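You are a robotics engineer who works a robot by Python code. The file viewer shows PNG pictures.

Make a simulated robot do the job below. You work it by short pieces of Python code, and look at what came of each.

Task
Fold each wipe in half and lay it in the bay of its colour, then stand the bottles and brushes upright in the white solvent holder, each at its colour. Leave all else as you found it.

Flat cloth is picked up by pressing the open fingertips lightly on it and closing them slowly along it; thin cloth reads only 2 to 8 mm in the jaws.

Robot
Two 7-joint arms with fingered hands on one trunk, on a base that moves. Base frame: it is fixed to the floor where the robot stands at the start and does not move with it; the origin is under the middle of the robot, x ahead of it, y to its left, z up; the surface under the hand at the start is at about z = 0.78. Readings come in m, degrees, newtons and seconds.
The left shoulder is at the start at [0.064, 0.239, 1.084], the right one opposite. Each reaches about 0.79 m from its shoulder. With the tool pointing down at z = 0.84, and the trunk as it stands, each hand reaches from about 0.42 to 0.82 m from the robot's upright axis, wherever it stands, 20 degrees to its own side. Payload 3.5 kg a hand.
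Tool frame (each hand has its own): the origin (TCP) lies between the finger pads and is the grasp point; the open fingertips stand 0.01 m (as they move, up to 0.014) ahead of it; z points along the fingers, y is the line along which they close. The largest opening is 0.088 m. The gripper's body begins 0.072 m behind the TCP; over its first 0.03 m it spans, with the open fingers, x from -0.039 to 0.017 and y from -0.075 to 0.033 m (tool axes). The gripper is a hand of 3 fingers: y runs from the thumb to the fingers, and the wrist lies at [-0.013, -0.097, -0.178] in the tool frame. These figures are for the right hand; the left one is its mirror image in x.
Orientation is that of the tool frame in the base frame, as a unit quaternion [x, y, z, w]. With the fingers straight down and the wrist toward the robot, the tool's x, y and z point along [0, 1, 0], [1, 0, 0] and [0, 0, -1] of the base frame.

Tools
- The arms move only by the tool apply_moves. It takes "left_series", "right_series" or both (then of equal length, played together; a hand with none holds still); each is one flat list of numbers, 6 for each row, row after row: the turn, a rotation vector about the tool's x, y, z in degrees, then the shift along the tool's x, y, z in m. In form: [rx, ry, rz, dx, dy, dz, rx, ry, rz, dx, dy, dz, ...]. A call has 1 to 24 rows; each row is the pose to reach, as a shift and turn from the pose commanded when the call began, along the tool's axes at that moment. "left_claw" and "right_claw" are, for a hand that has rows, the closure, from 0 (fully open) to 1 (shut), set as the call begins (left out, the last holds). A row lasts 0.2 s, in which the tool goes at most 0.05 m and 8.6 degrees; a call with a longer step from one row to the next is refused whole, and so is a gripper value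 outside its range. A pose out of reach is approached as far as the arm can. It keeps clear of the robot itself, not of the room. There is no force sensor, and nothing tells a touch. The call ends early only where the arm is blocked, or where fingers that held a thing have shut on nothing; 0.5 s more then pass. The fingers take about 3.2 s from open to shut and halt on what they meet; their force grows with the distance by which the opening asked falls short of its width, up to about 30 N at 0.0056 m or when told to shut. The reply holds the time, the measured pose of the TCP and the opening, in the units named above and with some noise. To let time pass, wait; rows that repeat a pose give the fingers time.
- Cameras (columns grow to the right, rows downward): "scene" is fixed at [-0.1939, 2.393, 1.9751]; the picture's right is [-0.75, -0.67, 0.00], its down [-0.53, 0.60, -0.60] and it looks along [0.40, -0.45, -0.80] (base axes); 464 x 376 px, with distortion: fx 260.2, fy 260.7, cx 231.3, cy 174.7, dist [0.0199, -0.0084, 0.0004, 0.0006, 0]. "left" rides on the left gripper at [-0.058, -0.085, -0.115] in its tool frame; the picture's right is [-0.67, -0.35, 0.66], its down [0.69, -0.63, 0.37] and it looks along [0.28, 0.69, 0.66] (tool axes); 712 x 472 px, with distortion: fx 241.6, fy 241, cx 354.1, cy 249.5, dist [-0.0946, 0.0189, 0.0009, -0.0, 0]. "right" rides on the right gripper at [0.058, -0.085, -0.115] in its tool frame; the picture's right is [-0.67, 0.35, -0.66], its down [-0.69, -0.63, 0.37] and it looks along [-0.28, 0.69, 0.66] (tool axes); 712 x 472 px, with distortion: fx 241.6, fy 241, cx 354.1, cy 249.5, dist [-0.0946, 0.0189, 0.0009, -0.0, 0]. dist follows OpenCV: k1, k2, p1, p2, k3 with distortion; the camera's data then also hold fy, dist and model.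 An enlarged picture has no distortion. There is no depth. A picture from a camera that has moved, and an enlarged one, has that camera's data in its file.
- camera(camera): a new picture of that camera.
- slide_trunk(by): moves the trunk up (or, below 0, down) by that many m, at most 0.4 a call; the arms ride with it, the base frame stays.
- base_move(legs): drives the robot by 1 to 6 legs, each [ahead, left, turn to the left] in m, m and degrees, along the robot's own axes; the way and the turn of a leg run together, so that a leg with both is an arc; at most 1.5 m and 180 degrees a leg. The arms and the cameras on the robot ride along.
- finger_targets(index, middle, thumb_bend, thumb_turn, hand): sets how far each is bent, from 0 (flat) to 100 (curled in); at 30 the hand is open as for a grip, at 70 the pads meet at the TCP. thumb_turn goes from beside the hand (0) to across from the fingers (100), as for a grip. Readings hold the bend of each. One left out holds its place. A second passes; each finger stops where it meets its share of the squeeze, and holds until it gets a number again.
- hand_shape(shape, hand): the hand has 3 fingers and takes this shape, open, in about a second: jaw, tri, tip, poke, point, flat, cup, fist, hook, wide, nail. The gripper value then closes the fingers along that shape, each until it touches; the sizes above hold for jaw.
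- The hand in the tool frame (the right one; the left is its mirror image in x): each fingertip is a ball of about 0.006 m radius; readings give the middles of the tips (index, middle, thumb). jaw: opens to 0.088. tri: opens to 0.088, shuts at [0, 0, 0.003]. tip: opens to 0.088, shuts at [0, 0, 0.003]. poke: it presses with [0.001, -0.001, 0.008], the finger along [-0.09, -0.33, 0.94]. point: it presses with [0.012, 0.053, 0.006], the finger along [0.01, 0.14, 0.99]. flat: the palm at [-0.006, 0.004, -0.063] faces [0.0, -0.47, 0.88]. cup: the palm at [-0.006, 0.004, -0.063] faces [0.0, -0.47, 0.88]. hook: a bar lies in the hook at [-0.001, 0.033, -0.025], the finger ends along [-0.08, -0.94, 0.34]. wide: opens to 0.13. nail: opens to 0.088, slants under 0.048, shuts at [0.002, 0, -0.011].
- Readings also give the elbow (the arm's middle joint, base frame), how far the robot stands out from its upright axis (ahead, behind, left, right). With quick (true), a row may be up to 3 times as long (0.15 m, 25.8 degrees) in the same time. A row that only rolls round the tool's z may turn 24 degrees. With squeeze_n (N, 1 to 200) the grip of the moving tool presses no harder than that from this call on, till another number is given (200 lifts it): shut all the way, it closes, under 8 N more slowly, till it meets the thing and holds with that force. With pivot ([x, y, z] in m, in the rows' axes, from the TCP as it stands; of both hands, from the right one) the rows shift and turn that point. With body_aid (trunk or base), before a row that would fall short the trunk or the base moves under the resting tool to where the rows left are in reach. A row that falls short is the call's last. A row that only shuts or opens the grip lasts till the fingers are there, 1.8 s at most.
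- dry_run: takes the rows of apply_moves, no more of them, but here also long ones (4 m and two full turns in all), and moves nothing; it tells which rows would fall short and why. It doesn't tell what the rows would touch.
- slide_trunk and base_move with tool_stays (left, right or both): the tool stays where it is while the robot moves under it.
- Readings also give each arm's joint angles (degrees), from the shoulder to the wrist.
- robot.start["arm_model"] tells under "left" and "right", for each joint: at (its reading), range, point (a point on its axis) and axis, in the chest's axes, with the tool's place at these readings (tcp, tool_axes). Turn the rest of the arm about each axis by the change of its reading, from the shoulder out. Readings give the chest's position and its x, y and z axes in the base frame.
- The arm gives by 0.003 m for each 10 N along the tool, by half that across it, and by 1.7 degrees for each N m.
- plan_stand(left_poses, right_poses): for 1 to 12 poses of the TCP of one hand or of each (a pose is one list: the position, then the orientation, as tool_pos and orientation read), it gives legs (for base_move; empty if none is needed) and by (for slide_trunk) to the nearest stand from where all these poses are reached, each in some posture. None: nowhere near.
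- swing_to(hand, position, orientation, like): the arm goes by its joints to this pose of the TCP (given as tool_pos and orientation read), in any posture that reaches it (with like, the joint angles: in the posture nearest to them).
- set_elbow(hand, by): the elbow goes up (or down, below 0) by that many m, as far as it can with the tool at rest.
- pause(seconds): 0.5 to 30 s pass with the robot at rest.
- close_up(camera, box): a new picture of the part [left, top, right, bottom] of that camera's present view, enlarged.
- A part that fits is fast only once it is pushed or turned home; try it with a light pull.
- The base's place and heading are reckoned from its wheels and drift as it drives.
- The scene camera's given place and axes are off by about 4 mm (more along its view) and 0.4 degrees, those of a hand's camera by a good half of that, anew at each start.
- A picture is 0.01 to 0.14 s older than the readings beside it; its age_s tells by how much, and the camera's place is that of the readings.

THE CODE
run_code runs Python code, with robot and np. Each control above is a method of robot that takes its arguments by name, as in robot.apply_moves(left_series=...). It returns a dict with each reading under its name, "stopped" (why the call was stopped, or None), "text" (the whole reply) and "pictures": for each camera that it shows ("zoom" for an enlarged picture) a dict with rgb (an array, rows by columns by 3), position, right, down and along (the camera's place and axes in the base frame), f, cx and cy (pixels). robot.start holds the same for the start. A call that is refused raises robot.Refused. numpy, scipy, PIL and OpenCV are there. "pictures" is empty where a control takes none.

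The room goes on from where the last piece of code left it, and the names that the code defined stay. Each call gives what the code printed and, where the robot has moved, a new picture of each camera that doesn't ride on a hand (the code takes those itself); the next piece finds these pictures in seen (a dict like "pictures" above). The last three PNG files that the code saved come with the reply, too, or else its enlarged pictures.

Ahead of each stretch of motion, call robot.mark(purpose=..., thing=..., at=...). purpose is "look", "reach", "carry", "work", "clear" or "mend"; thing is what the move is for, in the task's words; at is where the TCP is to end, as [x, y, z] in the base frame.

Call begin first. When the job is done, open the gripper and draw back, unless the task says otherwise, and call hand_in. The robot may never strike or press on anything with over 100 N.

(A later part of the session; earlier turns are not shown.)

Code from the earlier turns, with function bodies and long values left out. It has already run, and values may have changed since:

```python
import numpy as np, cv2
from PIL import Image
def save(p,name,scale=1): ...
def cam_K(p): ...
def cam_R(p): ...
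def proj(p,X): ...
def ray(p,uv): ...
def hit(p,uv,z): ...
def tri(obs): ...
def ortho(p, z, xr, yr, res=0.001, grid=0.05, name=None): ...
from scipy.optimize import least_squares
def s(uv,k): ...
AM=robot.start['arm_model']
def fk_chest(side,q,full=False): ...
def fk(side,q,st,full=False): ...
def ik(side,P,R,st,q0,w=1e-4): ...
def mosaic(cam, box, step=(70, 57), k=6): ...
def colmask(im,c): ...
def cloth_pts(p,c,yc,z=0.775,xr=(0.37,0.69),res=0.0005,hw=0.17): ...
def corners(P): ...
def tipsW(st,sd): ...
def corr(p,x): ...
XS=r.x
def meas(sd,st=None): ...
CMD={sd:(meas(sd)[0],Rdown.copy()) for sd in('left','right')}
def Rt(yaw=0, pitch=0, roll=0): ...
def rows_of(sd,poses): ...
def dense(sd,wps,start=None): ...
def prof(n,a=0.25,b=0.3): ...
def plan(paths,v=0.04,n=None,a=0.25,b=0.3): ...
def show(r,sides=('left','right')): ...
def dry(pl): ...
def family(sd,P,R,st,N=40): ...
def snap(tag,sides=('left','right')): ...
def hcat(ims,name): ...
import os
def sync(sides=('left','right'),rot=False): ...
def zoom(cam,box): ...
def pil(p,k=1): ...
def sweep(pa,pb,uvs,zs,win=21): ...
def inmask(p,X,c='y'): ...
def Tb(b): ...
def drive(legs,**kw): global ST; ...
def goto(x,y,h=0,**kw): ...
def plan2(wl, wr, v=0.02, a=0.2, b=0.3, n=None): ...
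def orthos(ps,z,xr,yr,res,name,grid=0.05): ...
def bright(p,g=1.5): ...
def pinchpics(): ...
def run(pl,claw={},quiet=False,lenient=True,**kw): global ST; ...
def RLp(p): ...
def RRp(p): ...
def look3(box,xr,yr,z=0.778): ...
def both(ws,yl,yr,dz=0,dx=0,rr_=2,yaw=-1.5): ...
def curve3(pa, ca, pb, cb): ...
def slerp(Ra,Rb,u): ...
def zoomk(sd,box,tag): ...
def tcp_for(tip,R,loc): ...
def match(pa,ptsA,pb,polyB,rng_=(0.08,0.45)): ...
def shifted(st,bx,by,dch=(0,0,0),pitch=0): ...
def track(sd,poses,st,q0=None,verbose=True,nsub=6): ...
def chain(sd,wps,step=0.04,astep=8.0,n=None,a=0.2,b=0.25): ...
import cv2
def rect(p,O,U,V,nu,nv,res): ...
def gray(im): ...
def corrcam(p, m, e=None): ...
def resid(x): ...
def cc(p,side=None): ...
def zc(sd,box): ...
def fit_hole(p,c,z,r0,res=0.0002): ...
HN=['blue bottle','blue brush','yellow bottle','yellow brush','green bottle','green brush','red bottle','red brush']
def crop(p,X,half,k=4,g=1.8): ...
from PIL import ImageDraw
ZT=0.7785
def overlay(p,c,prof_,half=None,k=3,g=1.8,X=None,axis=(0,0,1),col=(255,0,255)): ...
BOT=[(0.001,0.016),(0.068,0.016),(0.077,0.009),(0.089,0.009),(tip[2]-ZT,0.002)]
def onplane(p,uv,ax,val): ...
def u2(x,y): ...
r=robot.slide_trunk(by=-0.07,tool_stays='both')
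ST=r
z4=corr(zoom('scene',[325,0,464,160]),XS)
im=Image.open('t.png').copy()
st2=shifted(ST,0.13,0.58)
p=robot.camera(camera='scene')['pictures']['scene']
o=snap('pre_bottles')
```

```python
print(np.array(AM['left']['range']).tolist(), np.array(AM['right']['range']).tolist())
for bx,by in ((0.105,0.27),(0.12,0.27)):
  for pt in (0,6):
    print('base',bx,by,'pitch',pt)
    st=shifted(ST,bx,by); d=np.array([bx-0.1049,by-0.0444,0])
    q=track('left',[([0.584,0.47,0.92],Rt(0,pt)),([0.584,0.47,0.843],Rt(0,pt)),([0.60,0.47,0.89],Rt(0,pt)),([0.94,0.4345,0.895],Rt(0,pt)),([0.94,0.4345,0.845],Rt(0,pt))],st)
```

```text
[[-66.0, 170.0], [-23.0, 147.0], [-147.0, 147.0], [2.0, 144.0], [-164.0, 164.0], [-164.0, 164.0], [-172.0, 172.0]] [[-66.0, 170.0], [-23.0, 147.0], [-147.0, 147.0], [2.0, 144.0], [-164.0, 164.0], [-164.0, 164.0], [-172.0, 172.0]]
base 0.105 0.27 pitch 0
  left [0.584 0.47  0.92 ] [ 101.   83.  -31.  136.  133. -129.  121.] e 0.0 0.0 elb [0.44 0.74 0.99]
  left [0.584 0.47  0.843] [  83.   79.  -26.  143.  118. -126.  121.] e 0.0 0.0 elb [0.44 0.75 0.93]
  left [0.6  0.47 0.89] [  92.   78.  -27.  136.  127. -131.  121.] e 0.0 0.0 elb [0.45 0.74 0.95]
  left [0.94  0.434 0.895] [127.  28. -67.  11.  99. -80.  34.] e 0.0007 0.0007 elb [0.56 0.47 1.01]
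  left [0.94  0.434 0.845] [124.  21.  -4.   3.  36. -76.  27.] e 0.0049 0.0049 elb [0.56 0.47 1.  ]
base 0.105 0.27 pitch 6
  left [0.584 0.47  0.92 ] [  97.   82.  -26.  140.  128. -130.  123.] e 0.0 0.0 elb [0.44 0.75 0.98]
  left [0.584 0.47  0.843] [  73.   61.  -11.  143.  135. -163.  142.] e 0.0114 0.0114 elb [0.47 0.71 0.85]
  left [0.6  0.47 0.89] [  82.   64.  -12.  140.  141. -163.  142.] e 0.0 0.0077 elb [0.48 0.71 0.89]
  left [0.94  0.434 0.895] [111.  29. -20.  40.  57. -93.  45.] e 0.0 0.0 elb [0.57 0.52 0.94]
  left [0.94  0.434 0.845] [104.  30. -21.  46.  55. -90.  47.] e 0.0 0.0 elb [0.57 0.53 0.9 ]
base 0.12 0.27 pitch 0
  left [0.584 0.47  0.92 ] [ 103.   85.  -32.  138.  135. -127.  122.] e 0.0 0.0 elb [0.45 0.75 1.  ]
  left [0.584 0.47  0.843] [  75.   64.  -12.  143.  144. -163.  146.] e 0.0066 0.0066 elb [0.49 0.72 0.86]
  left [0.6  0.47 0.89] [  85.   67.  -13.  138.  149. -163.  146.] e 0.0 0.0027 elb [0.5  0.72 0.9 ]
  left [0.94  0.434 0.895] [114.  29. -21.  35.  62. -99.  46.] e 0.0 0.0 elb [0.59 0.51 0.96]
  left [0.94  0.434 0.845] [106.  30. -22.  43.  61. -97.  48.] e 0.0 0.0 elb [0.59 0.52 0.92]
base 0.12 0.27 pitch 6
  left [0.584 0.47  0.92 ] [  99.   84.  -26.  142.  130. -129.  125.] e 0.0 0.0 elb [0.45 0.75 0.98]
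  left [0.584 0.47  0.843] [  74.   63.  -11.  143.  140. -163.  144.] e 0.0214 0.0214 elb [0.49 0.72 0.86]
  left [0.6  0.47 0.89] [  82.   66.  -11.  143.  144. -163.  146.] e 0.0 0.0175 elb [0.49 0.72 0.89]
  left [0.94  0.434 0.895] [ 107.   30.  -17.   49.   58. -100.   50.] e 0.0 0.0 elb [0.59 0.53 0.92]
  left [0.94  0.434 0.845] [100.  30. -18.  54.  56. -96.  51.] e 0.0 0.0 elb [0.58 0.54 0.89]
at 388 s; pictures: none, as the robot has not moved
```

```python
for bx,by in ((0.12,0.24),(0.125,0.25)):
  for pt in (8,12):
    print('base',bx,by,'pitch',pt)
    st=shifted(ST,bx,by)
    q=track('left',[([0.584,0.47,0.92],Rt(-55,pt)),([0.584,0.47,0.839],Rt(-55,pt)),([0.60,0.47,0.89],Rt(-50,pt)),([0.94,0.4345,0.89],Rt(-5,pt)),([0.94,0.4345,0.84],Rt(-5,pt)),([0.93,0.44,0.92],Rt(-5,pt)),
       ([0.598,0.77,0.92],Rt(0,pt)),([0.598,0.77,0.839],Rt(0,pt)),([0.61,0.75,0.90],Rt(0,pt)),([0.9377,0.3244,0.89],Rt(-13,pt)),([0.9377,0.3244,0.84],Rt(-13,pt))],st)
```

```text
base 0.12 0.24 pitch 8
  left [0.584 0.47  0.92 ] [  65.   62.   19.  127.  146. -130.   57.] e 0.0 0.0 elb [0.46 0.71 0.84]
  left [0.584 0.47  0.839] [  51.   50.   22.  134.  137. -133.   51.] e 0.0 0.0 elb [0.43 0.68 0.75]
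  left [0.6  0.47 0.89] [  60.   58.   19.  129.  138. -130.   57.] e 0.0 0.0 elb [0.45 0.7  0.81]
  left [0.94  0.434 0.89 ] [102.  33. -12.  54.  59. -98.  41.] e 0.0 0.0 elb [0.58 0.52 0.9 ]
  left [0.94  0.434 0.84 ] [ 96.  33. -13.  58.  57. -94.  41.] e 0.0 0.0 elb [0.58 0.53 0.87]
  left [0.93 0.44 0.92] [ 104.   32.   -7.   55.   58. -105.   42.] e 0.0 0.0 elb [0.58 0.51 0.91]
  left [0.598 0.77  0.92 ] [  40.   68.   55.  105.  127. -149.   60.] e 0.0 0.0 elb [0.36 0.75 0.82]
  left [0.598 0.77  0.839] [  36.   53.   57.  111.  115. -143.   48.] e 0.0 0.0 elb [0.35 0.72 0.75]
  left [0.61 0.75 0.9 ] [  37.   66.   52.  109.  121. -141.   57.] e 0.0 0.0 elb [0.35 0.75 0.81]
  left [0.938 0.324 0.89 ] [109.  24. -18.  47.  59. -93.  40.] e 0.0 0.0 elb [0.59 0.46 0.92]
  left [0.938 0.324 0.84 ] [102.  24. -20.  52.  57. -89.  41.] e 0.0 0.0 elb [0.58 0.47 0.89]
base 0.12 0.24 pitch 12
  left [0.584 0.47  0.92 ] [  62.   59.   23.  129.  144. -129.   55.] e 0.0 0.0 elb [0.45 0.7  0.82]
  left [0.584 0.47  0.839] [  49.   46.   26.  135.  136. -132.   48.] e 0.0 0.0 elb [0.42 0.67 0.74]
  left [0.6  0.47 0.89] [  58.   55.   22.  131.  136. -130.   55.] e 0.0 0.0 elb [0.45 0.69 0.79]
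  left [0.94  0.434 0.89 ] [ 99.  32.  -8.  60.  55. -97.  41.] e 0.0 0.0 elb [0.58 0.52 0.88]
  left [0.94  0.434 0.84 ] [ 92.  31.  -9.  63.  52. -92.  41.] e 0.0 0.0 elb [0.57 0.53 0.85]
  left [0.93 0.44 0.92] [ 101.   31.   -4.   61.   55. -103.   42.] e 0.0 0.0 elb [0.58 0.52 0.89]
  left [0.598 0.77  0.92 ] [  40.   65.   58.  107.  124. -146.   57.] e 0.0 0.0 elb [0.36 0.75 0.81]
  left [0.598 0.77  0.839] [  36.   50.   60.  113.  112. -141.   44.] e 0.0 0.0 elb [0.35 0.71 0.74]
  left [0.61 0.75 0.9 ] [  37.   63.   55.  111.  118. -139.   54.] e 0.0 0.0 elb [0.36 0.74 0.79]
  left [0.938 0.324 0.89 ] [105.  24. -16.  54.  56. -92.  41.] e 0.0 0.0 elb [0.59 0.47 0.9 ]
  left [0.938 0.324 0.84 ] [ 98.  24. -18.  58.  53. -87.  41.] e 0.0 0.0 elb [0.58 0.48 0.87]
base 0.125 0.25 pitch 8
  left [0.584 0.47  0.92 ] [  66.   62.   18.  129.  146. -129.   58.] e 0.0 0.0 elb [0.46 0.71 0.84]
  left [0.584 0.47  0.839] [  51.   50.   21.  136.  136. -132.   52.] e 0.0 0.0 elb [0.43 0.69 0.76]
  left [0.6  0.47 0.89] [  61.   58.   17.  131.  137. -130.   59.] e 0.0 0.0 elb [0.46 0.71 0.81]
  left [0.94  0.434 0.89 ] [ 102.   33.  -13.   56.   60. -100.   44.] e 0.0 0.0 elb [0.59 0.53 0.9 ]
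  left [0.94  0.434 0.84 ] [ 95.  32. -14.  60.  58. -95.  44.] e 0.0 0.0 elb [0.58 0.54 0.87]
  left [0.93 0.44 0.92] [ 104.   31.   -7.   57.   59. -106.   44.] e 0.0 0.0 elb [0.59 0.52 0.91]
  left [0.598 0.77  0.92 ] [  38.   68.   56.  107.  129. -149.   62.] e 0.0 0.0 elb [0.36 0.76 0.82]
  left [0.598 0.77  0.839] [  34.   53.   57.  114.  116. -143.   51.] e 0.0 0.0 elb [0.35 0.73 0.75]
  left [0.61 0.75 0.9 ] [  36.   66.   53.  111.  122. -140.   59.] e 0.0 0.0 elb [0.35 0.76 0.81]
  left [0.938 0.324 0.89 ] [108.  24. -20.  49.  60. -94.  43.] e 0.0 0.0 elb [0.59 0.47 0.92]
  left [0.938 0.324 0.84 ] [102.  24. -21.  53.  57. -90.  43.] e 0.0 0.0 elb [0.59 0.48 0.88]
base 0.125 0.25 pitch 12
  left [0.584 0.47  0.92 ] [  63.   59.   22.  130.  144. -128.   57.] e 0.0 0.0 elb [0.46 0.71 0.82]
  left [0.584 0.47  0.839] [  50.   46.   25.  137.  135. -131.   50.] e 0.0 0.0 elb [0.43 0.68 0.74]
  left [0.6  0.47 0.89] [  59.   55.   21.  133.  135. -129.   57.] e 0.0 0.0 elb [0.46 0.7  0.79]
  left [0.94  0.434 0.89 ] [ 98.  32.  -9.  62.  55. -98.  43.] e 0.0 0.0 elb [0.58 0.53 0.88]
  left [0.94  0.434 0.84 ] [ 92.  31. -11.  65.  53. -93.  43.] e 0.0 0.0 elb [0.58 0.54 0.85]
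  left [0.93 0.44 0.92] [ 100.   31.   -5.   63.   56. -105.   44.] e 0.0 0.0 elb [0.59 0.53 0.89]
  left [0.598 0.77  0.92 ] [  39.   65.   58.  110.  126. -147.   59.] e 0.0 0.0 elb [0.36 0.76 0.81]
  left [0.598 0.77  0.839] [  35.   50.   60.  116.  113. -141.   47.] e 0.0 0.0 elb [0.35 0.72 0.74]
  left [0.61 0.75 0.9 ] [  36.   63.   55.  114.  119. -139.   56.] e 0.0 0.0 elb [0.36 0.75 0.79]
  left [0.938 0.324 0.89 ] [104.  24. -18.  56.  56. -93.  43.] e 0.0 0.0 elb [0.59 0.48 0.9 ]
  left [0.938 0.324 0.84 ] [ 98.  24. -19.  59.  53. -88.  44.] e 0.0 0.0 elb [0.59 0.49 0.87]
at 388 s; pictures: none, as the robot has not moved
```

```python
for bx,by in ((0.1049,0.0444),(0.12,0.10)):
  for pt,y1,y2 in ((10,10,40),(10,28,53)):
    print('base',bx,by,'pitch',pt,y1,y2)
    st=shifted(ST,bx,by)
    q=track('left',[([0.584,0.47,0.92],Rt(y1,pt)),([0.584,0.47,0.839],Rt(y1,pt)),([0.60,0.47,0.89],Rt(y1,pt)),([0.94,0.4345,0.89],Rt(10,pt)),([0.94,0.4345,0.84],Rt(10,pt)),([0.93,0.44,0.92],Rt(10,pt)),
       ([0.598,0.77,0.92],Rt(y2,pt)),([0.598,0.77,0.839],Rt(y2,pt)),([0.61,0.75,0.90],Rt(y2,pt)),([0.9377,0.3244,0.89],Rt(0,pt)),([0.9377,0.3244,0.84],Rt(0,pt))],st)
pl={'left':chain('left',[([0.584,0.47,0.92],Rt(10,10)),([0.584,0.47,0.839],None)])}
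rr=dry(pl); print({k:v for k,v in rr.items() if k!='pictures'})
```

```text
base 0.1049 0.0444 pitch 10 10 40
  left [0.584 0.47  0.92 ] [  37.   72.   45.  127.  124. -144.   89.] e 0.0 0.0 elb [0.34 0.56 0.84]
  left [0.584 0.47  0.839] [  33.   53.   45.  134.  110. -144.   80.] e 0.0 0.0 elb [0.33 0.52 0.75]
  left [0.6  0.47 0.89] [  38.   66.   42.  128.  116. -142.   84.] e 0.0 0.0 elb [0.35 0.55 0.81]
  left [0.94  0.434 0.89 ] [104.  45.  -6.  37.  51. -85.  28.] e 0.0 0.0 elb [0.55 0.38 0.93]
  left [0.94  0.434 0.84 ] [ 96.  45.  -6.  43.  52. -82.  30.] e 0.0 0.0 elb [0.55 0.39 0.9 ]
  left [0.93 0.44 0.92] [106.  47.  -5.  38.  53. -90.  29.] e 0.0 0.0 elb [0.55 0.39 0.95]
  left [0.598 0.77  0.92 ] [  53.   72.   53.   74.   68. -122.   37.] e 0.0 0.0 elb [0.38 0.55 0.86]
  left [0.598 0.77  0.839] [  43.   62.   58.   80.   63. -113.   33.] e 0.0 0.0 elb [0.36 0.54 0.8 ]
  left [0.61 0.75 0.9 ] [  50.   68.   52.   80.   68. -123.   41.] e 0.0 0.0 elb [0.38 0.55 0.84]
  left [0.938 0.324 0.89 ] [101.  37.  -3.  49.  53. -94.  33.] e 0.0 0.0 elb [0.56 0.35 0.9 ]
  left [0.938 0.324 0.84 ] [ 94.  36.  -4.  54.  51. -90.  33.] e 0.0 0.0 elb [0.56 0.36 0.87]
base 0.1049 0.0444 pitch 10 28 53
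  left [0.584 0.47  0.92 ] [ 98. 132. -54. 133. 105. -82.  89.] e 0.0 0.0 elb [0.21 0.55 1.05]
  left [0.584 0.47  0.839] [ 94. 132. -67. 140.  83. -70.  98.] e 0.0 0.0 elb [0.21 0.55 1.05]
  left [0.6  0.47 0.89] [ 94. 130. -56. 134.  97. -77.  92.] e 0.0 0.0 elb [0.22 0.55 1.05]
  left [0.94  0.434 0.89 ] [112.  57. -54.  37.  86. -72.  35.] e 0.0 0.0 elb [0.54 0.41 0.97]
  left [0.94  0.434 0.84 ] [105.  59. -55.  43.  83. -66.  38.] e 0.0 0.0 elb [0.53 0.43 0.95]
  left [0.93 0.44 0.92] [113.  58. -50.  38.  85. -77.  35.] e 0.0 0.0 elb [0.53 0.42 0.98]
  left [0.598 0.77  0.92 ] [ 88. 124. -66.  78. 102. -66.  59.] e 0.0 0.0 elb [0.25 0.56 1.04]
  left [0.598 0.77  0.839] [ 80. 125. -75.  85.  94. -49.  65.] e 0.0 0.0 elb [0.26 0.56 1.04]
  left [0.61 0.75 0.9 ] [ 83. 125. -64.  83.  99. -64.  65.] e 0.0 0.0 elb [0.26 0.55 1.05]
  left [0.938 0.324 0.89 ] [111.  54. -55.  50.  86. -74.  42.] e 0.0 0.0 elb [0.54 0.4  0.97]
  left [0.938 0.324 0.84 ] [106.  55. -57.  54.  83. -69.  44.] e 0.0 0.0 elb [0.54 0.41 0.94]
base 0.12 0.1 pitch 10 10 40
  left [0.584 0.47  0.92 ] [  37.   78.   42.  135.  128. -140.  101.] e 0.0 0.0 elb [0.35 0.63 0.87]
  left [0.584 0.47  0.839] [  32.   59.   38.  143.  115. -146.   97.] e 0.0 0.0 elb [0.34 0.59 0.77]
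  left [0.6  0.47 0.89] [  40.   70.   36.  136.  122. -145.  101.] e 0.0 0.0 elb [0.37 0.61 0.83]
  left [0.94  0.434 0.89 ] [ 98.  43.  -8.  54.  55. -96.  43.] e 0.0 0.0 elb [0.57 0.44 0.9 ]
  left [0.94  0.434 0.84 ] [ 91.  43.  -9.  58.  54. -91.  44.] e 0.0 0.0 elb [0.56 0.45 0.87]
  left [0.93 0.44 0.92] [ 100.   43.   -4.   54.   54. -102.   43.] e 0.0 0.0 elb [0.57 0.43 0.91]
  left [0.598 0.77  0.92 ] [  54.   64.   56.   91.   77. -143.   53.] e 0.0 0.0 elb [0.41 0.59 0.83]
  left [0.598 0.77  0.839] [  46.   53.   61.   97.   67. -131.   43.] e 0.0 0.0 elb [0.39 0.57 0.76]
  left [0.61 0.75 0.9 ] [  55.   59.   55.   96.   75. -145.   55.] e 0.0 0.0 elb [0.42 0.58 0.8 ]
  left [0.938 0.324 0.89 ] [  99.   32.   -4.   59.   51. -101.   43.] e 0.0 0.0 elb [0.58 0.38 0.88]
  left [0.938 0.324 0.84 ] [ 92.  31.  -5.  62.  49. -96.  42.] e 0.0 0.0 elb [0.57 0.39 0.85]
base 0.12 0.1 pitch 10 28 53
  left [0.584 0.47  0.92 ] [103. 126. -49. 141. 111. -97. 106.] e 0.0 0.0 elb [0.25 0.61 1.04]
  left [0.584 0.47  0.839] [ 50. 146. -27. 143.  85. -52. 111.] e 0.0099 0.0099 elb [0.25 0.53 1.15]
  left [0.6  0.47 0.89] [ 56. 146. -24. 139.  98. -57. 101.] e 0.0 0.0064 elb [0.23 0.53 1.15]
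  left [0.94  0.434 0.89 ] [-57. 146.  90.  61.  91. -53.  54.] e 0.0434 0.0434 elb [0.48 0.51 1.01]
  left [0.94  0.434 0.84 ] [-63. 146.  90.  64.  85. -48.  57.] e 0.0426 0.043 elb [0.48 0.51 0.99]
  left [0.93 0.44 0.92] [-54. 146.  90.  60.  95. -57.  52.] e 0.0373 0.041 elb [0.48 0.51 1.02]
  left [0.598 0.77  0.92 ] [-48.  93.  87.  90.  92. -88.  75.] e 0.0 0.0 elb [0.24 0.63 1.  ]
  left [0.598 0.77  0.839] [-49.  90.  74.  96.  83. -74.  80.] e 0.0 0.0 elb [0.23 0.63 0.99]
  left [0.61 0.75 0.9 ] [-46.  94.  83.  94.  90. -87.  81.] e 0.0 0.0 elb [0.24 0.63 0.99]
  left [0.938 0.324 0.89 ] [-56. 146.  90.  74.  86. -48.  59.] e 0.0669 0.0669 elb [0.48 0.51 1.01]
  left [0.938 0.324 0.84 ] [-61. 146.  90.  76.  79. -44.  63.] e 0.0676 0.0676 elb [0.48 0.51 1.  ]
every row is in reach
left fingertips at the last pose, as now bent (base frame): [[0.604, 0.468, 0.838], [0.601, 0.482, 0.838], [0.565, 0.466, 0.832]]
{'stopped': None, 'text': 'every row is in reach\nleft fingertips at the last pose, as now bent (base frame): [[0.604, 0.468, 0.838], [0.601, 0.482, 0.838], [0.565, 0.466, 0.832]]', 'every row is in reach': '', 'left fingertips at the last pose, as now bent (base frame)': [[0.604, 0.468, 0.838], [0.601, 0.482, 0.838], [0.565, 0.466, 0.832]]}
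at 388 s; pictures: scene
```

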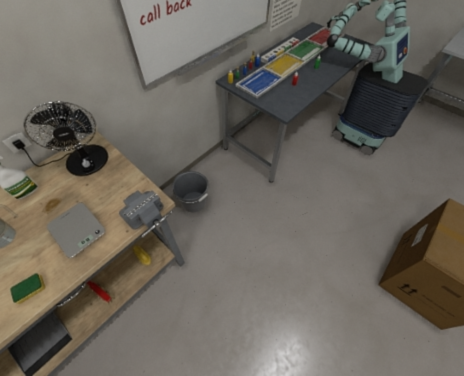

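```python
PT=10
pl={'left':chain('left',[([0.655,0.30,0.935],Rt(20,8)),([0.584,0.47,0.92],Rt(30,PT))],step=0.045)}
print(len(pl['left']))
q=track('left',pl['left'],ST,nsub=2)
rr=dry(pl)
if 'every row' in rr['text']:
    robot.mark(purpose='reach',thing='green bottle',at=[0.584,0.47,0.839])
    run(pl,claw={'left':0.33})
    o=snap('gb_hover',('left',)); p=cc(o['left'])
    print(BOT)
    save(o['left'],'l.png',1.5)
    overlay(p,[0.584,0.4697,ZT],BOT,half=80,k=5).save('ov.png')
```

```text
10
  left [0.696 0.141 0.934] [ 113.   55.  -47.  112.  114. -135.  123.] e 0.0 0.0 elb [0.54 0.41 0.98]
  left [0.688 0.176 0.935] [ 112.   61.  -46.  116.  116. -137.  127.] e 0.0 0.0 elb [0.52 0.43 0.98]
  left [0.678 0.22  0.935] [ 109.   68.  -44.  120.  120. -139.  131.] e 0.0 0.0 elb [0.5  0.46 0.98]
  left [0.666 0.263 0.935] [ 106.   76.  -42.  124.  121. -138.  131.] e 0.0 0.0 elb [0.47 0.49 0.99]
  left [0.653 0.306 0.935] [ 102.   85.  -37.  127.  121. -135.  129.] e 0.0 0.0 elb [0.44 0.52 0.99]
  left [0.638 0.349 0.933] [  93.   94.  -31.  129.  118. -128.  123.] e 0.0 0.0 elb [0.39 0.55 0.99]
  left [0.622 0.39  0.93 ] [  86.  109.  -29.  131.  113. -110.  111.] e 0.0 0.0 elb [0.32 0.56 1.02]
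  left [0.603 0.431 0.925] [ 86. 124. -37. 132. 108. -90. 100.] e 0.0 0.0 elb [0.25 0.55 1.06]
  left [0.59  0.457 0.922] [ 89. 131. -44. 133. 106. -83.  94.] e 0.0 0.0 elb [0.22 0.54 1.07]
  left [0.584 0.47  0.92 ] [ 94. 133. -50. 133. 105. -82.  92.] e 0.0 0.0 elb [0.21 0.54 1.06]
every row is in reach
left fingertips at the last pose, as now bent (base frame): [[0.603, 0.475, 0.919], [0.596, 0.487, 0.919], [0.567, 0.46, 0.913]]
t 390.4 stopped: None base [0.1049, 0.0444, 0.6]
left [0.5838 0.4704 0.9185] err [-0.2  0.4 -1.5] [-0.1  0.2 -0.1] w 0.0566 q [91.2, 133.4, -47.3, 133.0, 105.9, -81.3, 91.7] elb [0.205, 0.541, 1.063]
   tips [[-0.0045, 0.036, 0.0034], [0.0092, 0.0359, 0.0028], [-0.0001, -0.0359, 0.0023]] [43.0, 43.0, 45.0, 99.0]
[(0.001, 0.016), (0.068, 0.016), (0.077, 0.009), (0.089, 0.009), (np.float64(0.10789483595031069), 0.002)]
at 390 s; pictures: scene, l.png, ov.png
```

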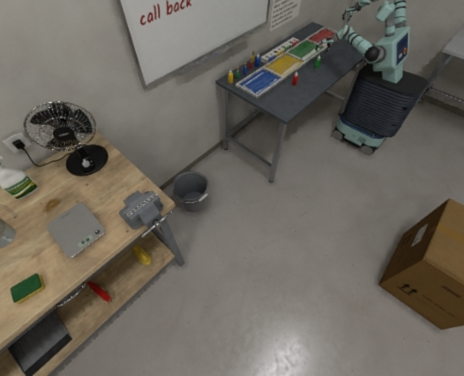

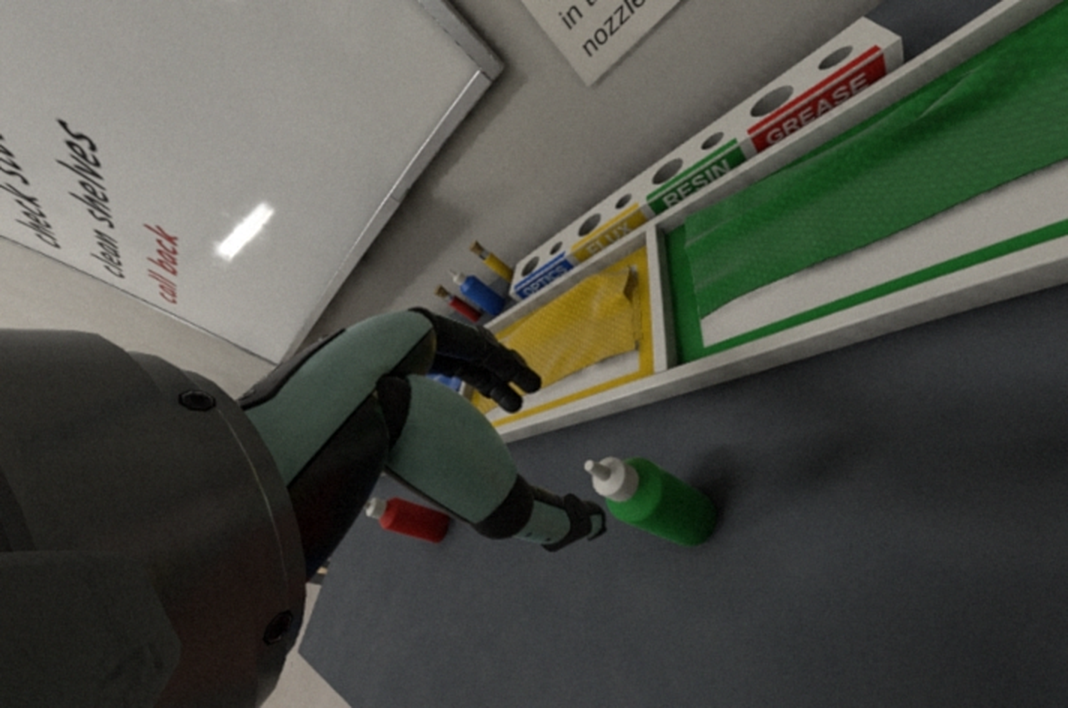

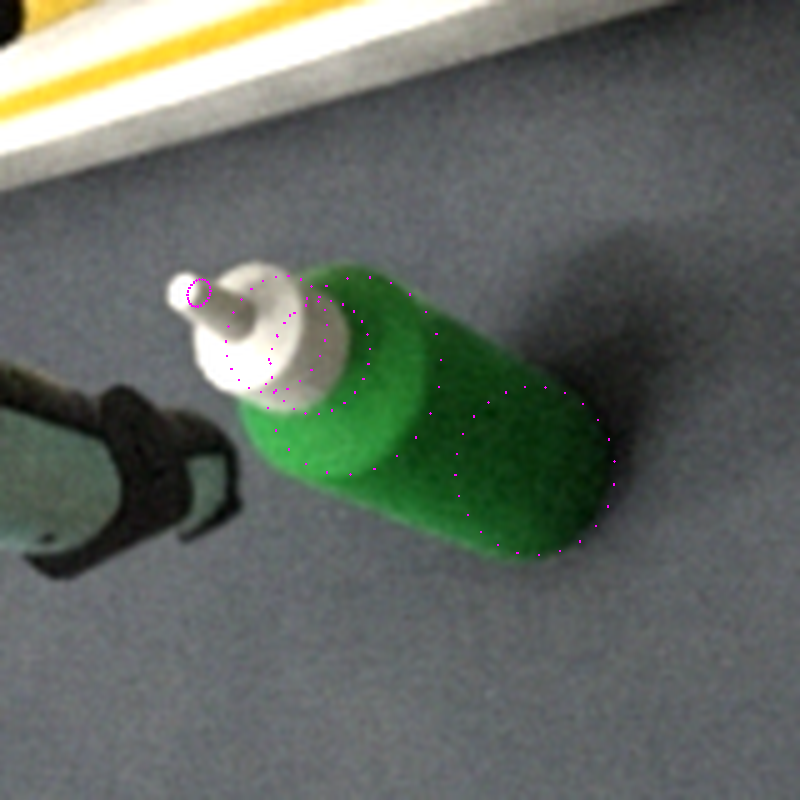

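```python
from scipy.ndimage import map_coordinates
from scipy.spatial import ConvexHull
def zbox(sd,p,X,half):
    uv=proj(p,np.array(X,float)); return zc(sd,[uv[0]-half*1.5,uv[1]-half,uv[0]+half*1.5,uv[1]+half]) if (uv[0]-half*1.5>=0 and uv[0]+half*1.5<=712 and uv[1]-half>=0 and uv[1]+half<=472) else zc(sd,[np.clip(uv[0]-half*1.5,0,712-3*half),np.clip(uv[1]-half,0,472-2*half),np.clip(uv[0]-half*1.5,0,712-3*half)+3*half,np.clip(uv[1]-half,0,472-2*half)+2*half])
def feat(p,col):
    a=cv2.GaussianBlur(np.asarray(p['rgb']).astype(np.float32),(0,0),1.2); R,G,B=a[...,0],a[...,1],a[...,2]
    f={'green':G-(R+B)/2,'red':R-(G+B)/2,'blue':B-(R+G)/2,'yellow':(R+G)/2-B}[col]
    return f
def axis_of(t): 
    a=np.array([t[3],t[4],1.0]); return a/np.linalg.norm(a)
def rings(t,prof_,n=72):
    ax=axis_of(t); e1=np.cross([0,1,0],ax);e1/=np.linalg.norm(e1);e2=np.cross(ax,e1); a=np.linspace(0,2*np.pi,n,endpoint=False)
    return np.concatenate([np.array(t[:3])+h*ax+r*(np.cos(a)[:,None]*e1+np.sin(a)[:,None]*e2) for h,r in prof_])
def sil(p,t,prof_):
    q=proj(p,rings(t,prof_)); H=ConvexHull(q); return q[H.vertices],H.equations
def fit_cyl(p,t0,prof_,col,free=(0,1),rng=10,keep=None,iters=3,prior=None,thr=0.25,name=None,g=1.8,others=()):
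    # t=(x,y,z,tx,ty) of the bottom centre; edges = half-level crossings of the colour feature along the outline's normals
    views=[p]+list(others); t=np.array(t0,float); F=[feat(v,col) for v in views]
    for it in range(iters):
        E=[]
        for v,f in zip(views,F):
            V,_=sil(v,t,prof_); V2=np.r_[V,V[:1]]; L=np.r_[0,np.cumsum(np.linalg.norm(np.diff(V2,axis=0),axis=1))]
            ss=np.linspace(0,L[-1],160,endpoint=False); Q=np.c_[np.interp(ss,L,V2[:,0]),np.interp(ss,L,V2[:,1])]
            T=np.roll(Q,-1,0)-np.roll(Q,1,0); N=np.c_[T[:,1],-T[:,0]]; N/=np.linalg.norm(N,axis=1,keepdims=True)
            if ((Q-Q.mean(0))*N).sum()<0: N=-N
            pts=[]; rr=np.arange(-rng,rng+0.01,0.5)
            for q_,n_ in zip(Q,N):
                if keep is not None and not keep(v,q_): continue
                xy=q_+rr[:,None]*n_
                if xy.min()<1 or xy[:,0].max()>f.shape[1]-2 or xy[:,1].max()>f.shape[0]-2: continue
                val=map_coordinates(f,[xy[:,1],xy[:,0]],order=1); d=-np.gradient(val); k=d.argmax()
                if k<3 or k>len(rr)-4 or val[:k].max()-val[k:].min()<8 or d[k]<thr: continue
                w=np.clip(d-0.5*d[k],0,None); w[np.abs(np.arange(len(d))-k)>10]=0
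                pts.append(q_+(w*rr).sum()/w.sum()*n_)
            E.append(np.array(pts).reshape(-1,2))
        def res(x):
            tt=t.copy(); tt[list(free)]=x; out=[]
            for v,pts in zip(views,E):
                _,eq=sil(v,tt,prof_); out.append((pts@eq[:,:2].T+eq[:,2]).max(1))
            if prior is not None: out.append(prior(tt))
            return np.concatenate(out)
        r=least_squares(res,t[list(free)],loss='cauchy',f_scale=1.0,x_scale=0.001,diff_step=None); t[list(free)]=r.x
        rng=max(6,rng*0.7)
    if name:
        ims=[]
        for v,pts in zip(views,E):
            im=pil(bright(v,g)); d=ImageDraw.Draw(im); V,_=sil(v,t,prof_); d.line([tuple(u) for u in np.r_[V,V[:1]]],fill=(255,0,255))
            for u in pts: d.ellipse([u[0]-1,u[1]-1,u[0]+1,u[1]+1],fill=(0,255,255))
            ims.append(im)
        hcat(ims,name)
    return t,float(np.median(np.abs(r.fun))),[len(e) for e in E]
BODY=[(0.0,0.0160),(0.002,0.0175),(0.070,0.0175)]
z=zbox('left',p,[0.584,0.47,0.825],60); print(z['rgb'].shape,z['f'])
for r_ in (0.0170,0.0175,0.018):
    B_=[(0.0,r_-0.0015),(0.002,r_),(0.070,r_)]
    print(r_,fit_cyl(z,[0.584,0.4697,ZT,0,0],B_,'green',rng=14))
print(fit_cyl(z,[0.584,0.4697,ZT,0,0],BODY,'green',free=(0,1,3,4),rng=14))
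print(fit_cyl(z,[0.584,0.4697,ZT,0,0],BODY,'green',rng=14,name='fit.png'))
for i,(nm,c) in enumerate(zip(range(8),HN)):
    try:
        zz=zbox('left',p,[c[0],c[1],0.8125],30); print(i,np.round(c,4),fit_hole(zz,c[:2],0.8125,0.019 if i%2==0 else 0.012))
    except Exception as e: print(i,e)
```

```text
(475, 712, 3) 869.6
0.017 (array([0.5845, 0.4712, 0.7785, 0.    , 0.    ]), 0.4569213040398097, [88])
0.0175 (array([0.5839, 0.4719, 0.7785, 0.    , 0.    ]), 0.9665007425556809, [140])
0.018 (array([0.5843, 0.4723, 0.7785, 0.    , 0.    ]), 0.29193175268500937, [140])
(array([0.5839, 0.4718, 0.7785, 0.0072, 0.0108]), 1.3135923856765856, [140])
(array([0.5839, 0.4719, 0.7785, 0.    , 0.    ]), 0.9665007425556809, [140])
0 could not convert string to float: 'b'
1 could not convert string to float: 'b'
2 could not convert string to float: 'y'
3 could not convert string to float: 'y'
4 could not convert string to float: 'g'
5 could not convert string to float: 'g'
6 could not convert string to float: 'r'
7 could not convert string to float: 'r'
at 390 s; pictures: fit.png
```

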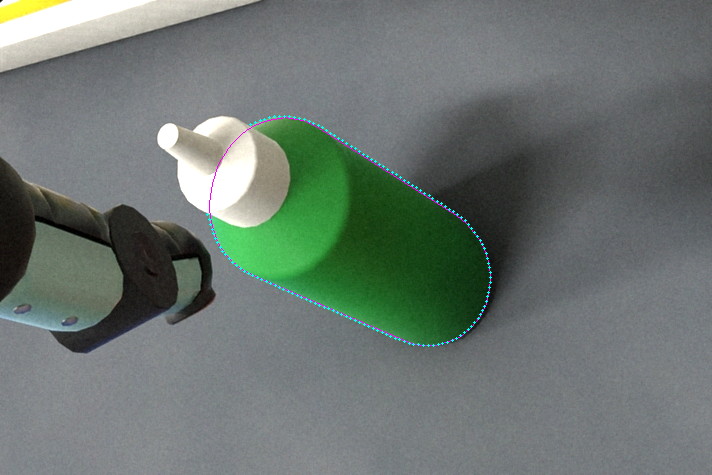

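```python
print(HN)
HOLE={'bB':(0.9438,0.6544),'bb':(0.9428,0.6024),'yB':(0.9417,0.5444),'yb':(0.9407,0.4924),'gB':(0.9398,0.4345),'gb':(0.9388,0.3825),'rB':(0.9377,0.3244),'rb':(0.9367,0.2723)}
ZH=0.8125
def holes(sd,p,keys=None,off=(0,0),half=30):
    out={}
    for k in keys or HOLE:
        c=np.array(HOLE[k])+off; uv=proj(p,np.r_[c,ZH])
        if not(5<uv[0]<707 and 5<uv[1]<467): continue
        zz=zbox(sd,p,np.r_[c,ZH],half); f=fit_hole(zz,c,ZH,0.019 if k[1]=='B' else 0.012)
        if f is not None: out[k]=f[0]; print(k,f[0].round(4),'d',((f[0]-HOLE[k])*1000).round(1),'r',round(f[1],4),'res',round(f[2]*1000,2),f[3])
    return out
hh=holes('left',p)
B=np.array([0.5843,0.4722]); Rg=Rt(30,PT)
Pg=np.r_[B,0.839]-Rg[:,0]*0.0012
pl={'left':chain('left',[(Pg+[0,0,0.04],None),(Pg,None)],step=0.03)}
q=track('left',pl['left'],ST,nsub=2); rr=dry(pl)
```

```text
['blue bottle', 'blue brush', 'yellow bottle', 'yellow brush', 'green bottle', 'green brush', 'red bottle', 'red brush']
bB [0.941  0.6569] d [-2.8  2.5] r 0.0188 res 0.09 60
bb [0.9407 0.6055] d [-2.1  3.1] r 0.0119 res 0.07 60
yB [0.9401 0.5479] d [-1.6  3.5] r 0.0188 res 0.09 60
yb [0.9395 0.4963] d [-1.2  3.9] r 0.0119 res 0.06 60
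gB [0.9389 0.4386] d [-0.9  4.1] r 0.0189 res 0.08 60
gb [0.9382 0.3867] d [-0.6  4.2] r 0.012 res 0.06 60
rB [0.9375 0.3288] d [-0.2  4.4] r 0.0189 res 0.07 60
rb [0.9371 0.2768] d [0.4 4.5] r 0.012 res 0.05 60
  left [0.585 0.471 0.902] [ 89. 134. -50. 135. 101. -77.  93.] e 0.0 0.0 elb [0.21 0.54 1.07]
  left [0.585 0.471 0.878] [ 88. 134. -54. 137.  94. -73.  96.] e 0.0 0.0 elb [0.21 0.54 1.07]
  left [0.585 0.471 0.853] [ 87. 133. -58. 139.  88. -70.  99.] e 0.0 0.0 elb [0.21 0.54 1.06]
  left [0.585 0.471 0.839] [ 84. 133. -59. 140.  84. -68. 101.] e 0.0 0.0 elb [0.22 0.54 1.07]
every row is in reach
left fingertips at the last pose, as now bent (base frame): [[0.618, 0.484, 0.841], [0.611, 0.497, 0.841], [0.554, 0.453, 0.83]]
at 390 s; pictures: scene, 806_zoom.png, 807_zoom.png, 808_zoom.png
```

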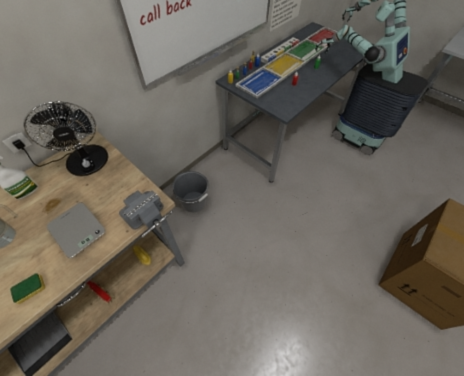

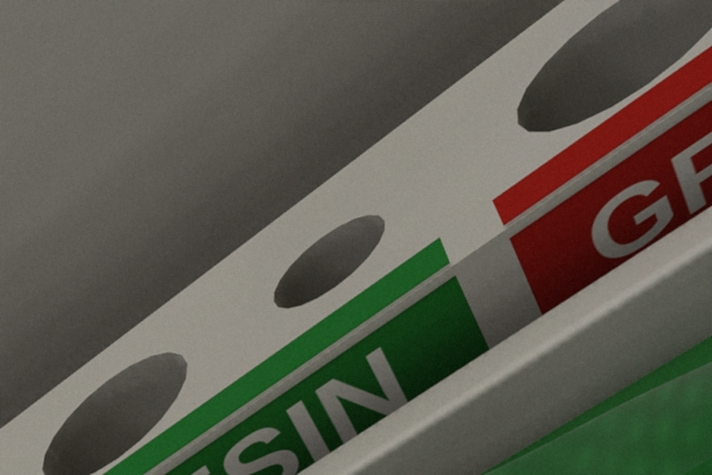

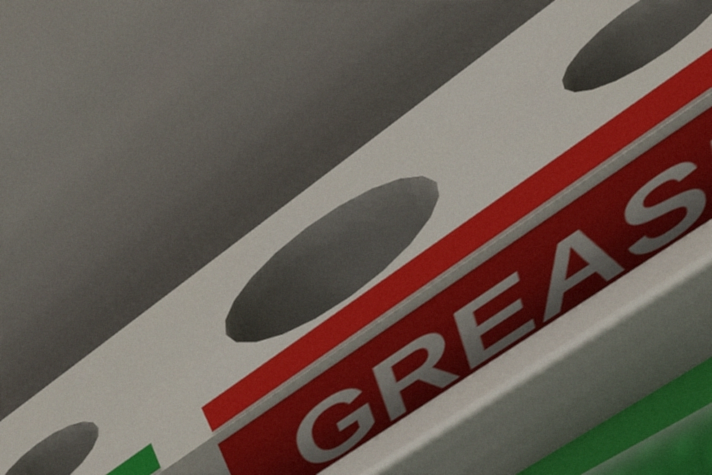

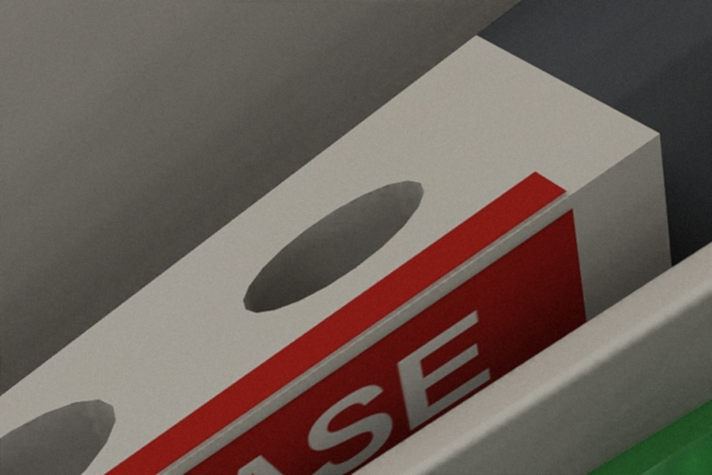

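```python
robot.mark(purpose='reach',thing='green bottle',at=Pg.tolist())
run(pl,quiet=True)
r=run({'left':[CMD['left']]},claw={'left':1.0},squeeze_n=12)
o=snap('gb_grip',('left',)); p=cc(o['left'])
z=zbox('left',p,[0.584,0.472,0.83],80)
BODY=[(0.0,0.0163),(0.002,0.0178),(0.070,0.0178)]
print(fit_cyl(z,[B[0],B[1],ZT,0,0],BODY,'green',free=(0,1,3,4),rng=14,name='fit.png'))
```

```text
t 394.1 stopped: None base [0.1049, 0.0444, 0.6]
left [0.5847 0.4708 0.8381] err [-0.2 -0.4 -0.9] [-0.1  0.2 -0.1] w 0.0305 q [85.9, 132.7, -59.0, 140.1, 84.9, -69.5, 100.9] elb [0.214, 0.543, 1.064]
   tips [[-0.0044, 0.0194, 0.0034], [0.0098, 0.0196, 0.0036], [0.0001, -0.0217, 0.0018]] [57.0, 57.0, 55.0, 100.0]
(array([ 0.5845,  0.4731,  0.7785, -0.0107, -0.0026]), 0.22707910220498206, [100])
at 394 s; pictures: scene, fit.png
```

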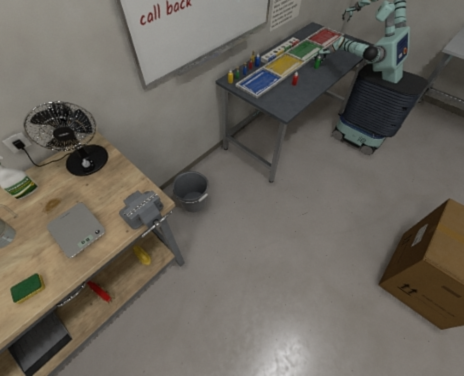

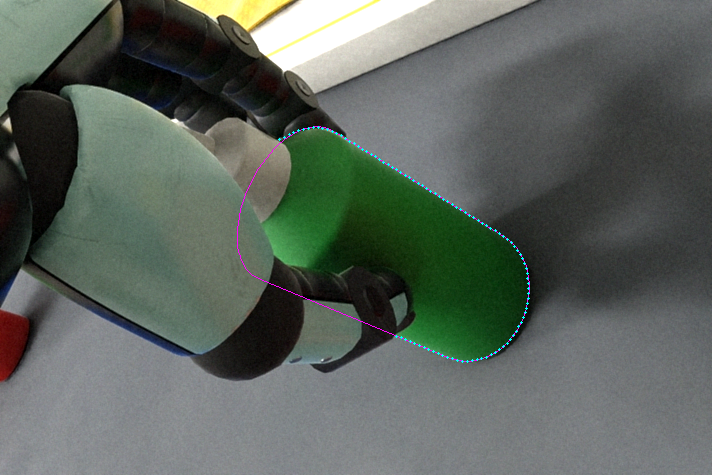

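```python
tfit=np.array([0.5845,0.4728,ZT,-0.008,-0.002])
Pm,Rm=meas('left'); INH={}
INH['left']=(Rm.T@(tfit[:3]-Pm),Rm.T@axis_of(tfit)); print(INH)
def tcp_for(sd,X,R): return np.array(X,float)-R@INH[sd][0]
Rp=Rt(10,PT); H=hh['gB']
Ph=tcp_for('left',np.r_[H,ZH+0.015],Rp)
pl={'left':chain('left',[(Pg+[0.002,0,0.035],None),([0.64,0.468,0.905],Rt(27,PT)),(Ph+[-0.05,0.004,0.016],Rt(12,PT)),(Ph,Rp)],step=0.04)}
print(len(pl['left']),Ph)
q=track('left',pl['left'],ST,nsub=2); rr=dry(pl)
if 'every row' in rr['text']:
    robot.mark(purpose='carry',thing='green bottle',at=(Ph-[0,0,0.048]).tolist())
    run(pl)
    o=snap('gb_over',('left',)); p=cc(o['left']); save(o['left'],'l.png',1.5)
    Pm,Rm=meas('left'); X=Pm+Rm@INH['left'][0]; a=Rm@INH['left'][1]
    z=zbox('left',p,X+[0,0,0.025],80); t0=np.r_[X,a[:2]/a[2]]; print(t0)
    print(fit_cyl(z,t0,BODY,'green',free=(0,1,3,4),rng=14,name='fit.png'))
    print(fit_cyl(z,t0,BODY,'green',free=(0,1,2,3,4),rng=14))
    h2=holes('left',p,off=(-0.001,0.004))
```

```text
{'left': (array([ 0.0018, -0.0093,  0.0589]), array([ 0.0036,  0.1616, -0.9868]))}
13 [0.9381 0.4366 0.8871]
  left [0.585 0.471 0.854] [ 87. 133. -57. 139.  88. -70.  99.] e 0.0 0.0 elb [0.21 0.54 1.06]
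  left [0.589 0.471 0.879] [ 87. 133. -53. 136.  95. -73.  95.] e 0.0 0.0 elb [0.21 0.54 1.07]
  left [0.618 0.469 0.9  ] [ 87. 126. -48. 129.  99. -79.  93.] e 0.0 0.0 elb [0.24 0.55 1.06]
  left [0.655 0.467 0.905] [ 86. 118. -45. 122.  98. -83.  90.] e 0.0 0.0 elb [0.28 0.56 1.04]
  left [0.693 0.463 0.905] [ 86. 109. -43. 115.  97. -86.  86.] e 0.0 0.0 elb [0.32 0.56 1.02]
  left [0.73  0.459 0.905] [ 88. 101. -42. 107.  95. -88.  82.] e 0.0 0.0 elb [0.36 0.56 1.  ]
  left [0.767 0.454 0.905] [ 90.  93. -43.  99.  92. -89.  76.] e 0.0 0.0 elb [0.4  0.55 0.98]
  left [0.805 0.45  0.904] [ 94.  86. -44.  89.  90. -88.  70.] e 0.0 0.0 elb [0.43 0.53 0.97]
  left [0.842 0.445 0.904] [ 98.  78. -46.  79.  88. -87.  63.] e 0.0 0.0 elb [0.46 0.51 0.96]
  left [0.88  0.441 0.903] [102.  71. -46.  66.  85. -84.  54.] e 0.0 0.0 elb [0.49 0.48 0.96]
  left [0.909 0.439 0.899] [105.  64. -47.  54.  83. -80.  46.] e 0.0 0.0 elb [0.51 0.45 0.96]
  left [0.928 0.437 0.891] [107.  60. -47.  45.  82. -76.  39.] e 0.0 0.0 elb [0.53 0.43 0.96]
  left [0.938 0.437 0.887] [109.  57. -47.  38.  81. -74.  35.] e 0.0 0.0 elb [0.54 0.42 0.96]
every row is in reach
left fingertips at the last pose, as now bent (base frame): [[0.959, 0.435, 0.884], [0.957, 0.449, 0.884], [0.917, 0.433, 0.878]]
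t 397.9 stopped: None base [0.1049, 0.0444, 0.6]
left [0.9382 0.4364 0.8838] err [ 0.1 -0.2 -3.3] [-0.1  0.5 -0.1] w 0.0302 q [108.3, 56.6, -44.7, 39.9, 79.9, -76.2, 36.2] elb [0.534, 0.419, 0.96]
   tips [[-0.0044, 0.0194, 0.0034], [0.0098, 0.0196, 0.0036], [0.0001, -0.0217, 0.0018]] [58.0, 57.0, 56.0, 100.0]
[ 0.9384  0.4382  0.8242 -0.0031  0.0032]
(array([ 0.9403,  0.4385,  0.8242, -0.0459,  0.0038]), 0.25667735376215006, [99])
(array([ 0.9403,  0.4385,  0.8241, -0.0442,  0.0047]), 0.24724853037486128, [99])
bB [0.9435 0.6576] d [-0.3  3.2] r 0.0189 res 0.06 60
bb [0.9426 0.6057] d [-0.2  3.3] r 0.012 res 0.04 60
yB [0.9417 0.5479] d [-0.   3.5] r 0.019 res 0.06 60
yb [0.9408 0.4961] d [0.1 3.7] r 0.0121 res 0.05 58
gB [0.9399 0.4383] d [0.1 3.8] r 0.0191 res 0.12 47
gb [0.9389 0.3862] d [0.1 3.7] r 0.0121 res 0.04 60
rB [0.9379 0.3281] d [0.2 3.7] r 0.019 res 0.06 60
rb [0.9371 0.276 ] d [0.4 3.7] r 0.0121 res 0.04 60
at 398 s; pictures: scene, l.png, fit.png
```

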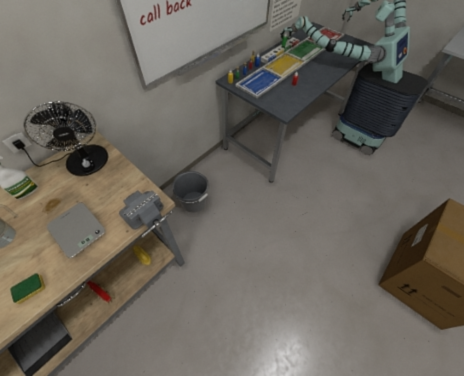

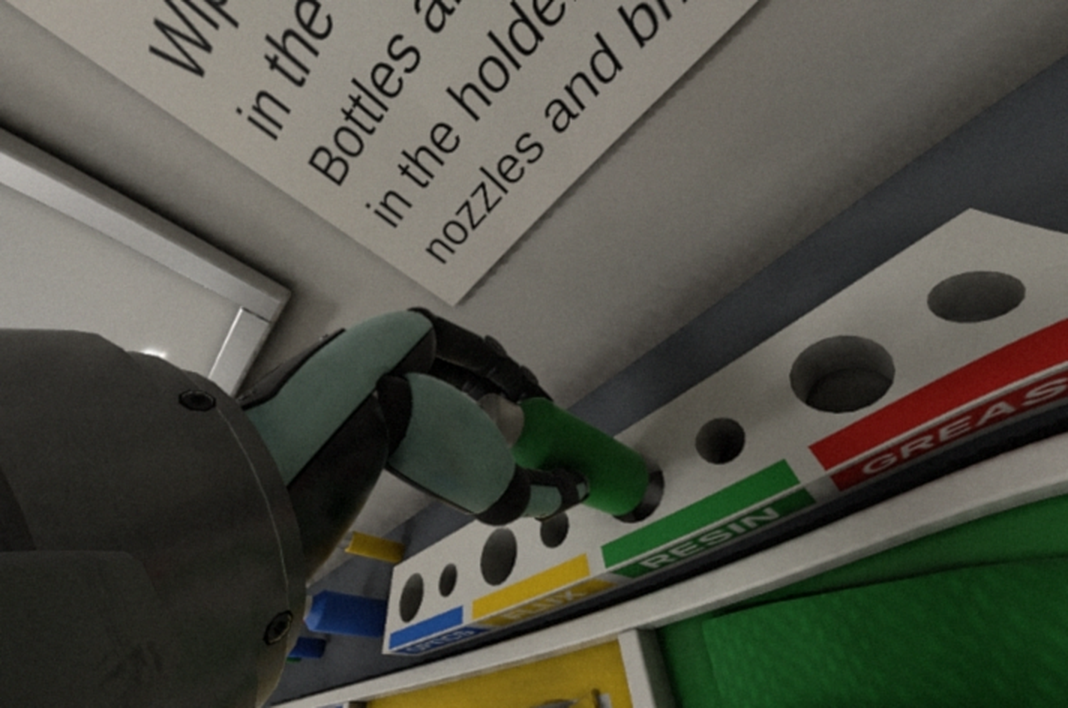

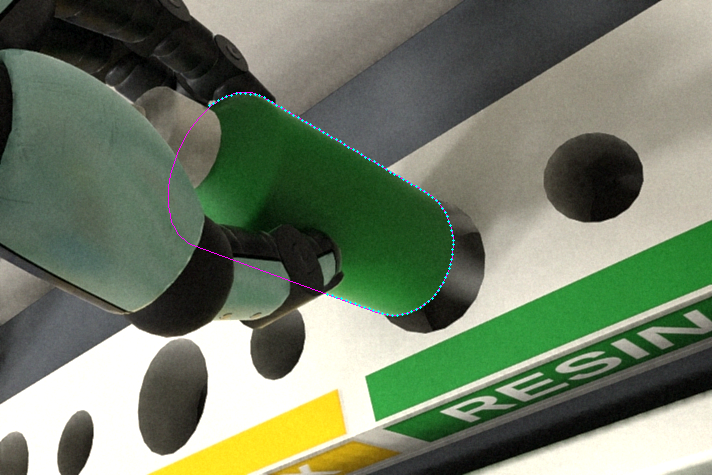

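```python
c=h2['rB']; z=zbox('left',p,np.r_[c,0.80],45)
im=pil(bright(z,2.5)); d=ImageDraw.Draw(im); a=np.linspace(0,2*np.pi,60)
for zz,col in ((0.8125,(255,0,255)),(0.7885,(0,255,0)),(0.7825,(0,255,255)),(0.7785,(255,0,0))):
    for u in proj(z,np.c_[c[0]+0.019*np.cos(a),c[1]+0.019*np.sin(a),np.full(60,zz)]): d.ellipse([u[0]-.8,u[1]-.8,u[0]+.8,u[1]+.8],fill=col)
im.resize((1424,950),Image.LANCZOS).save('fl.png')
```

```text
at 398 s; pictures: fl.png
```

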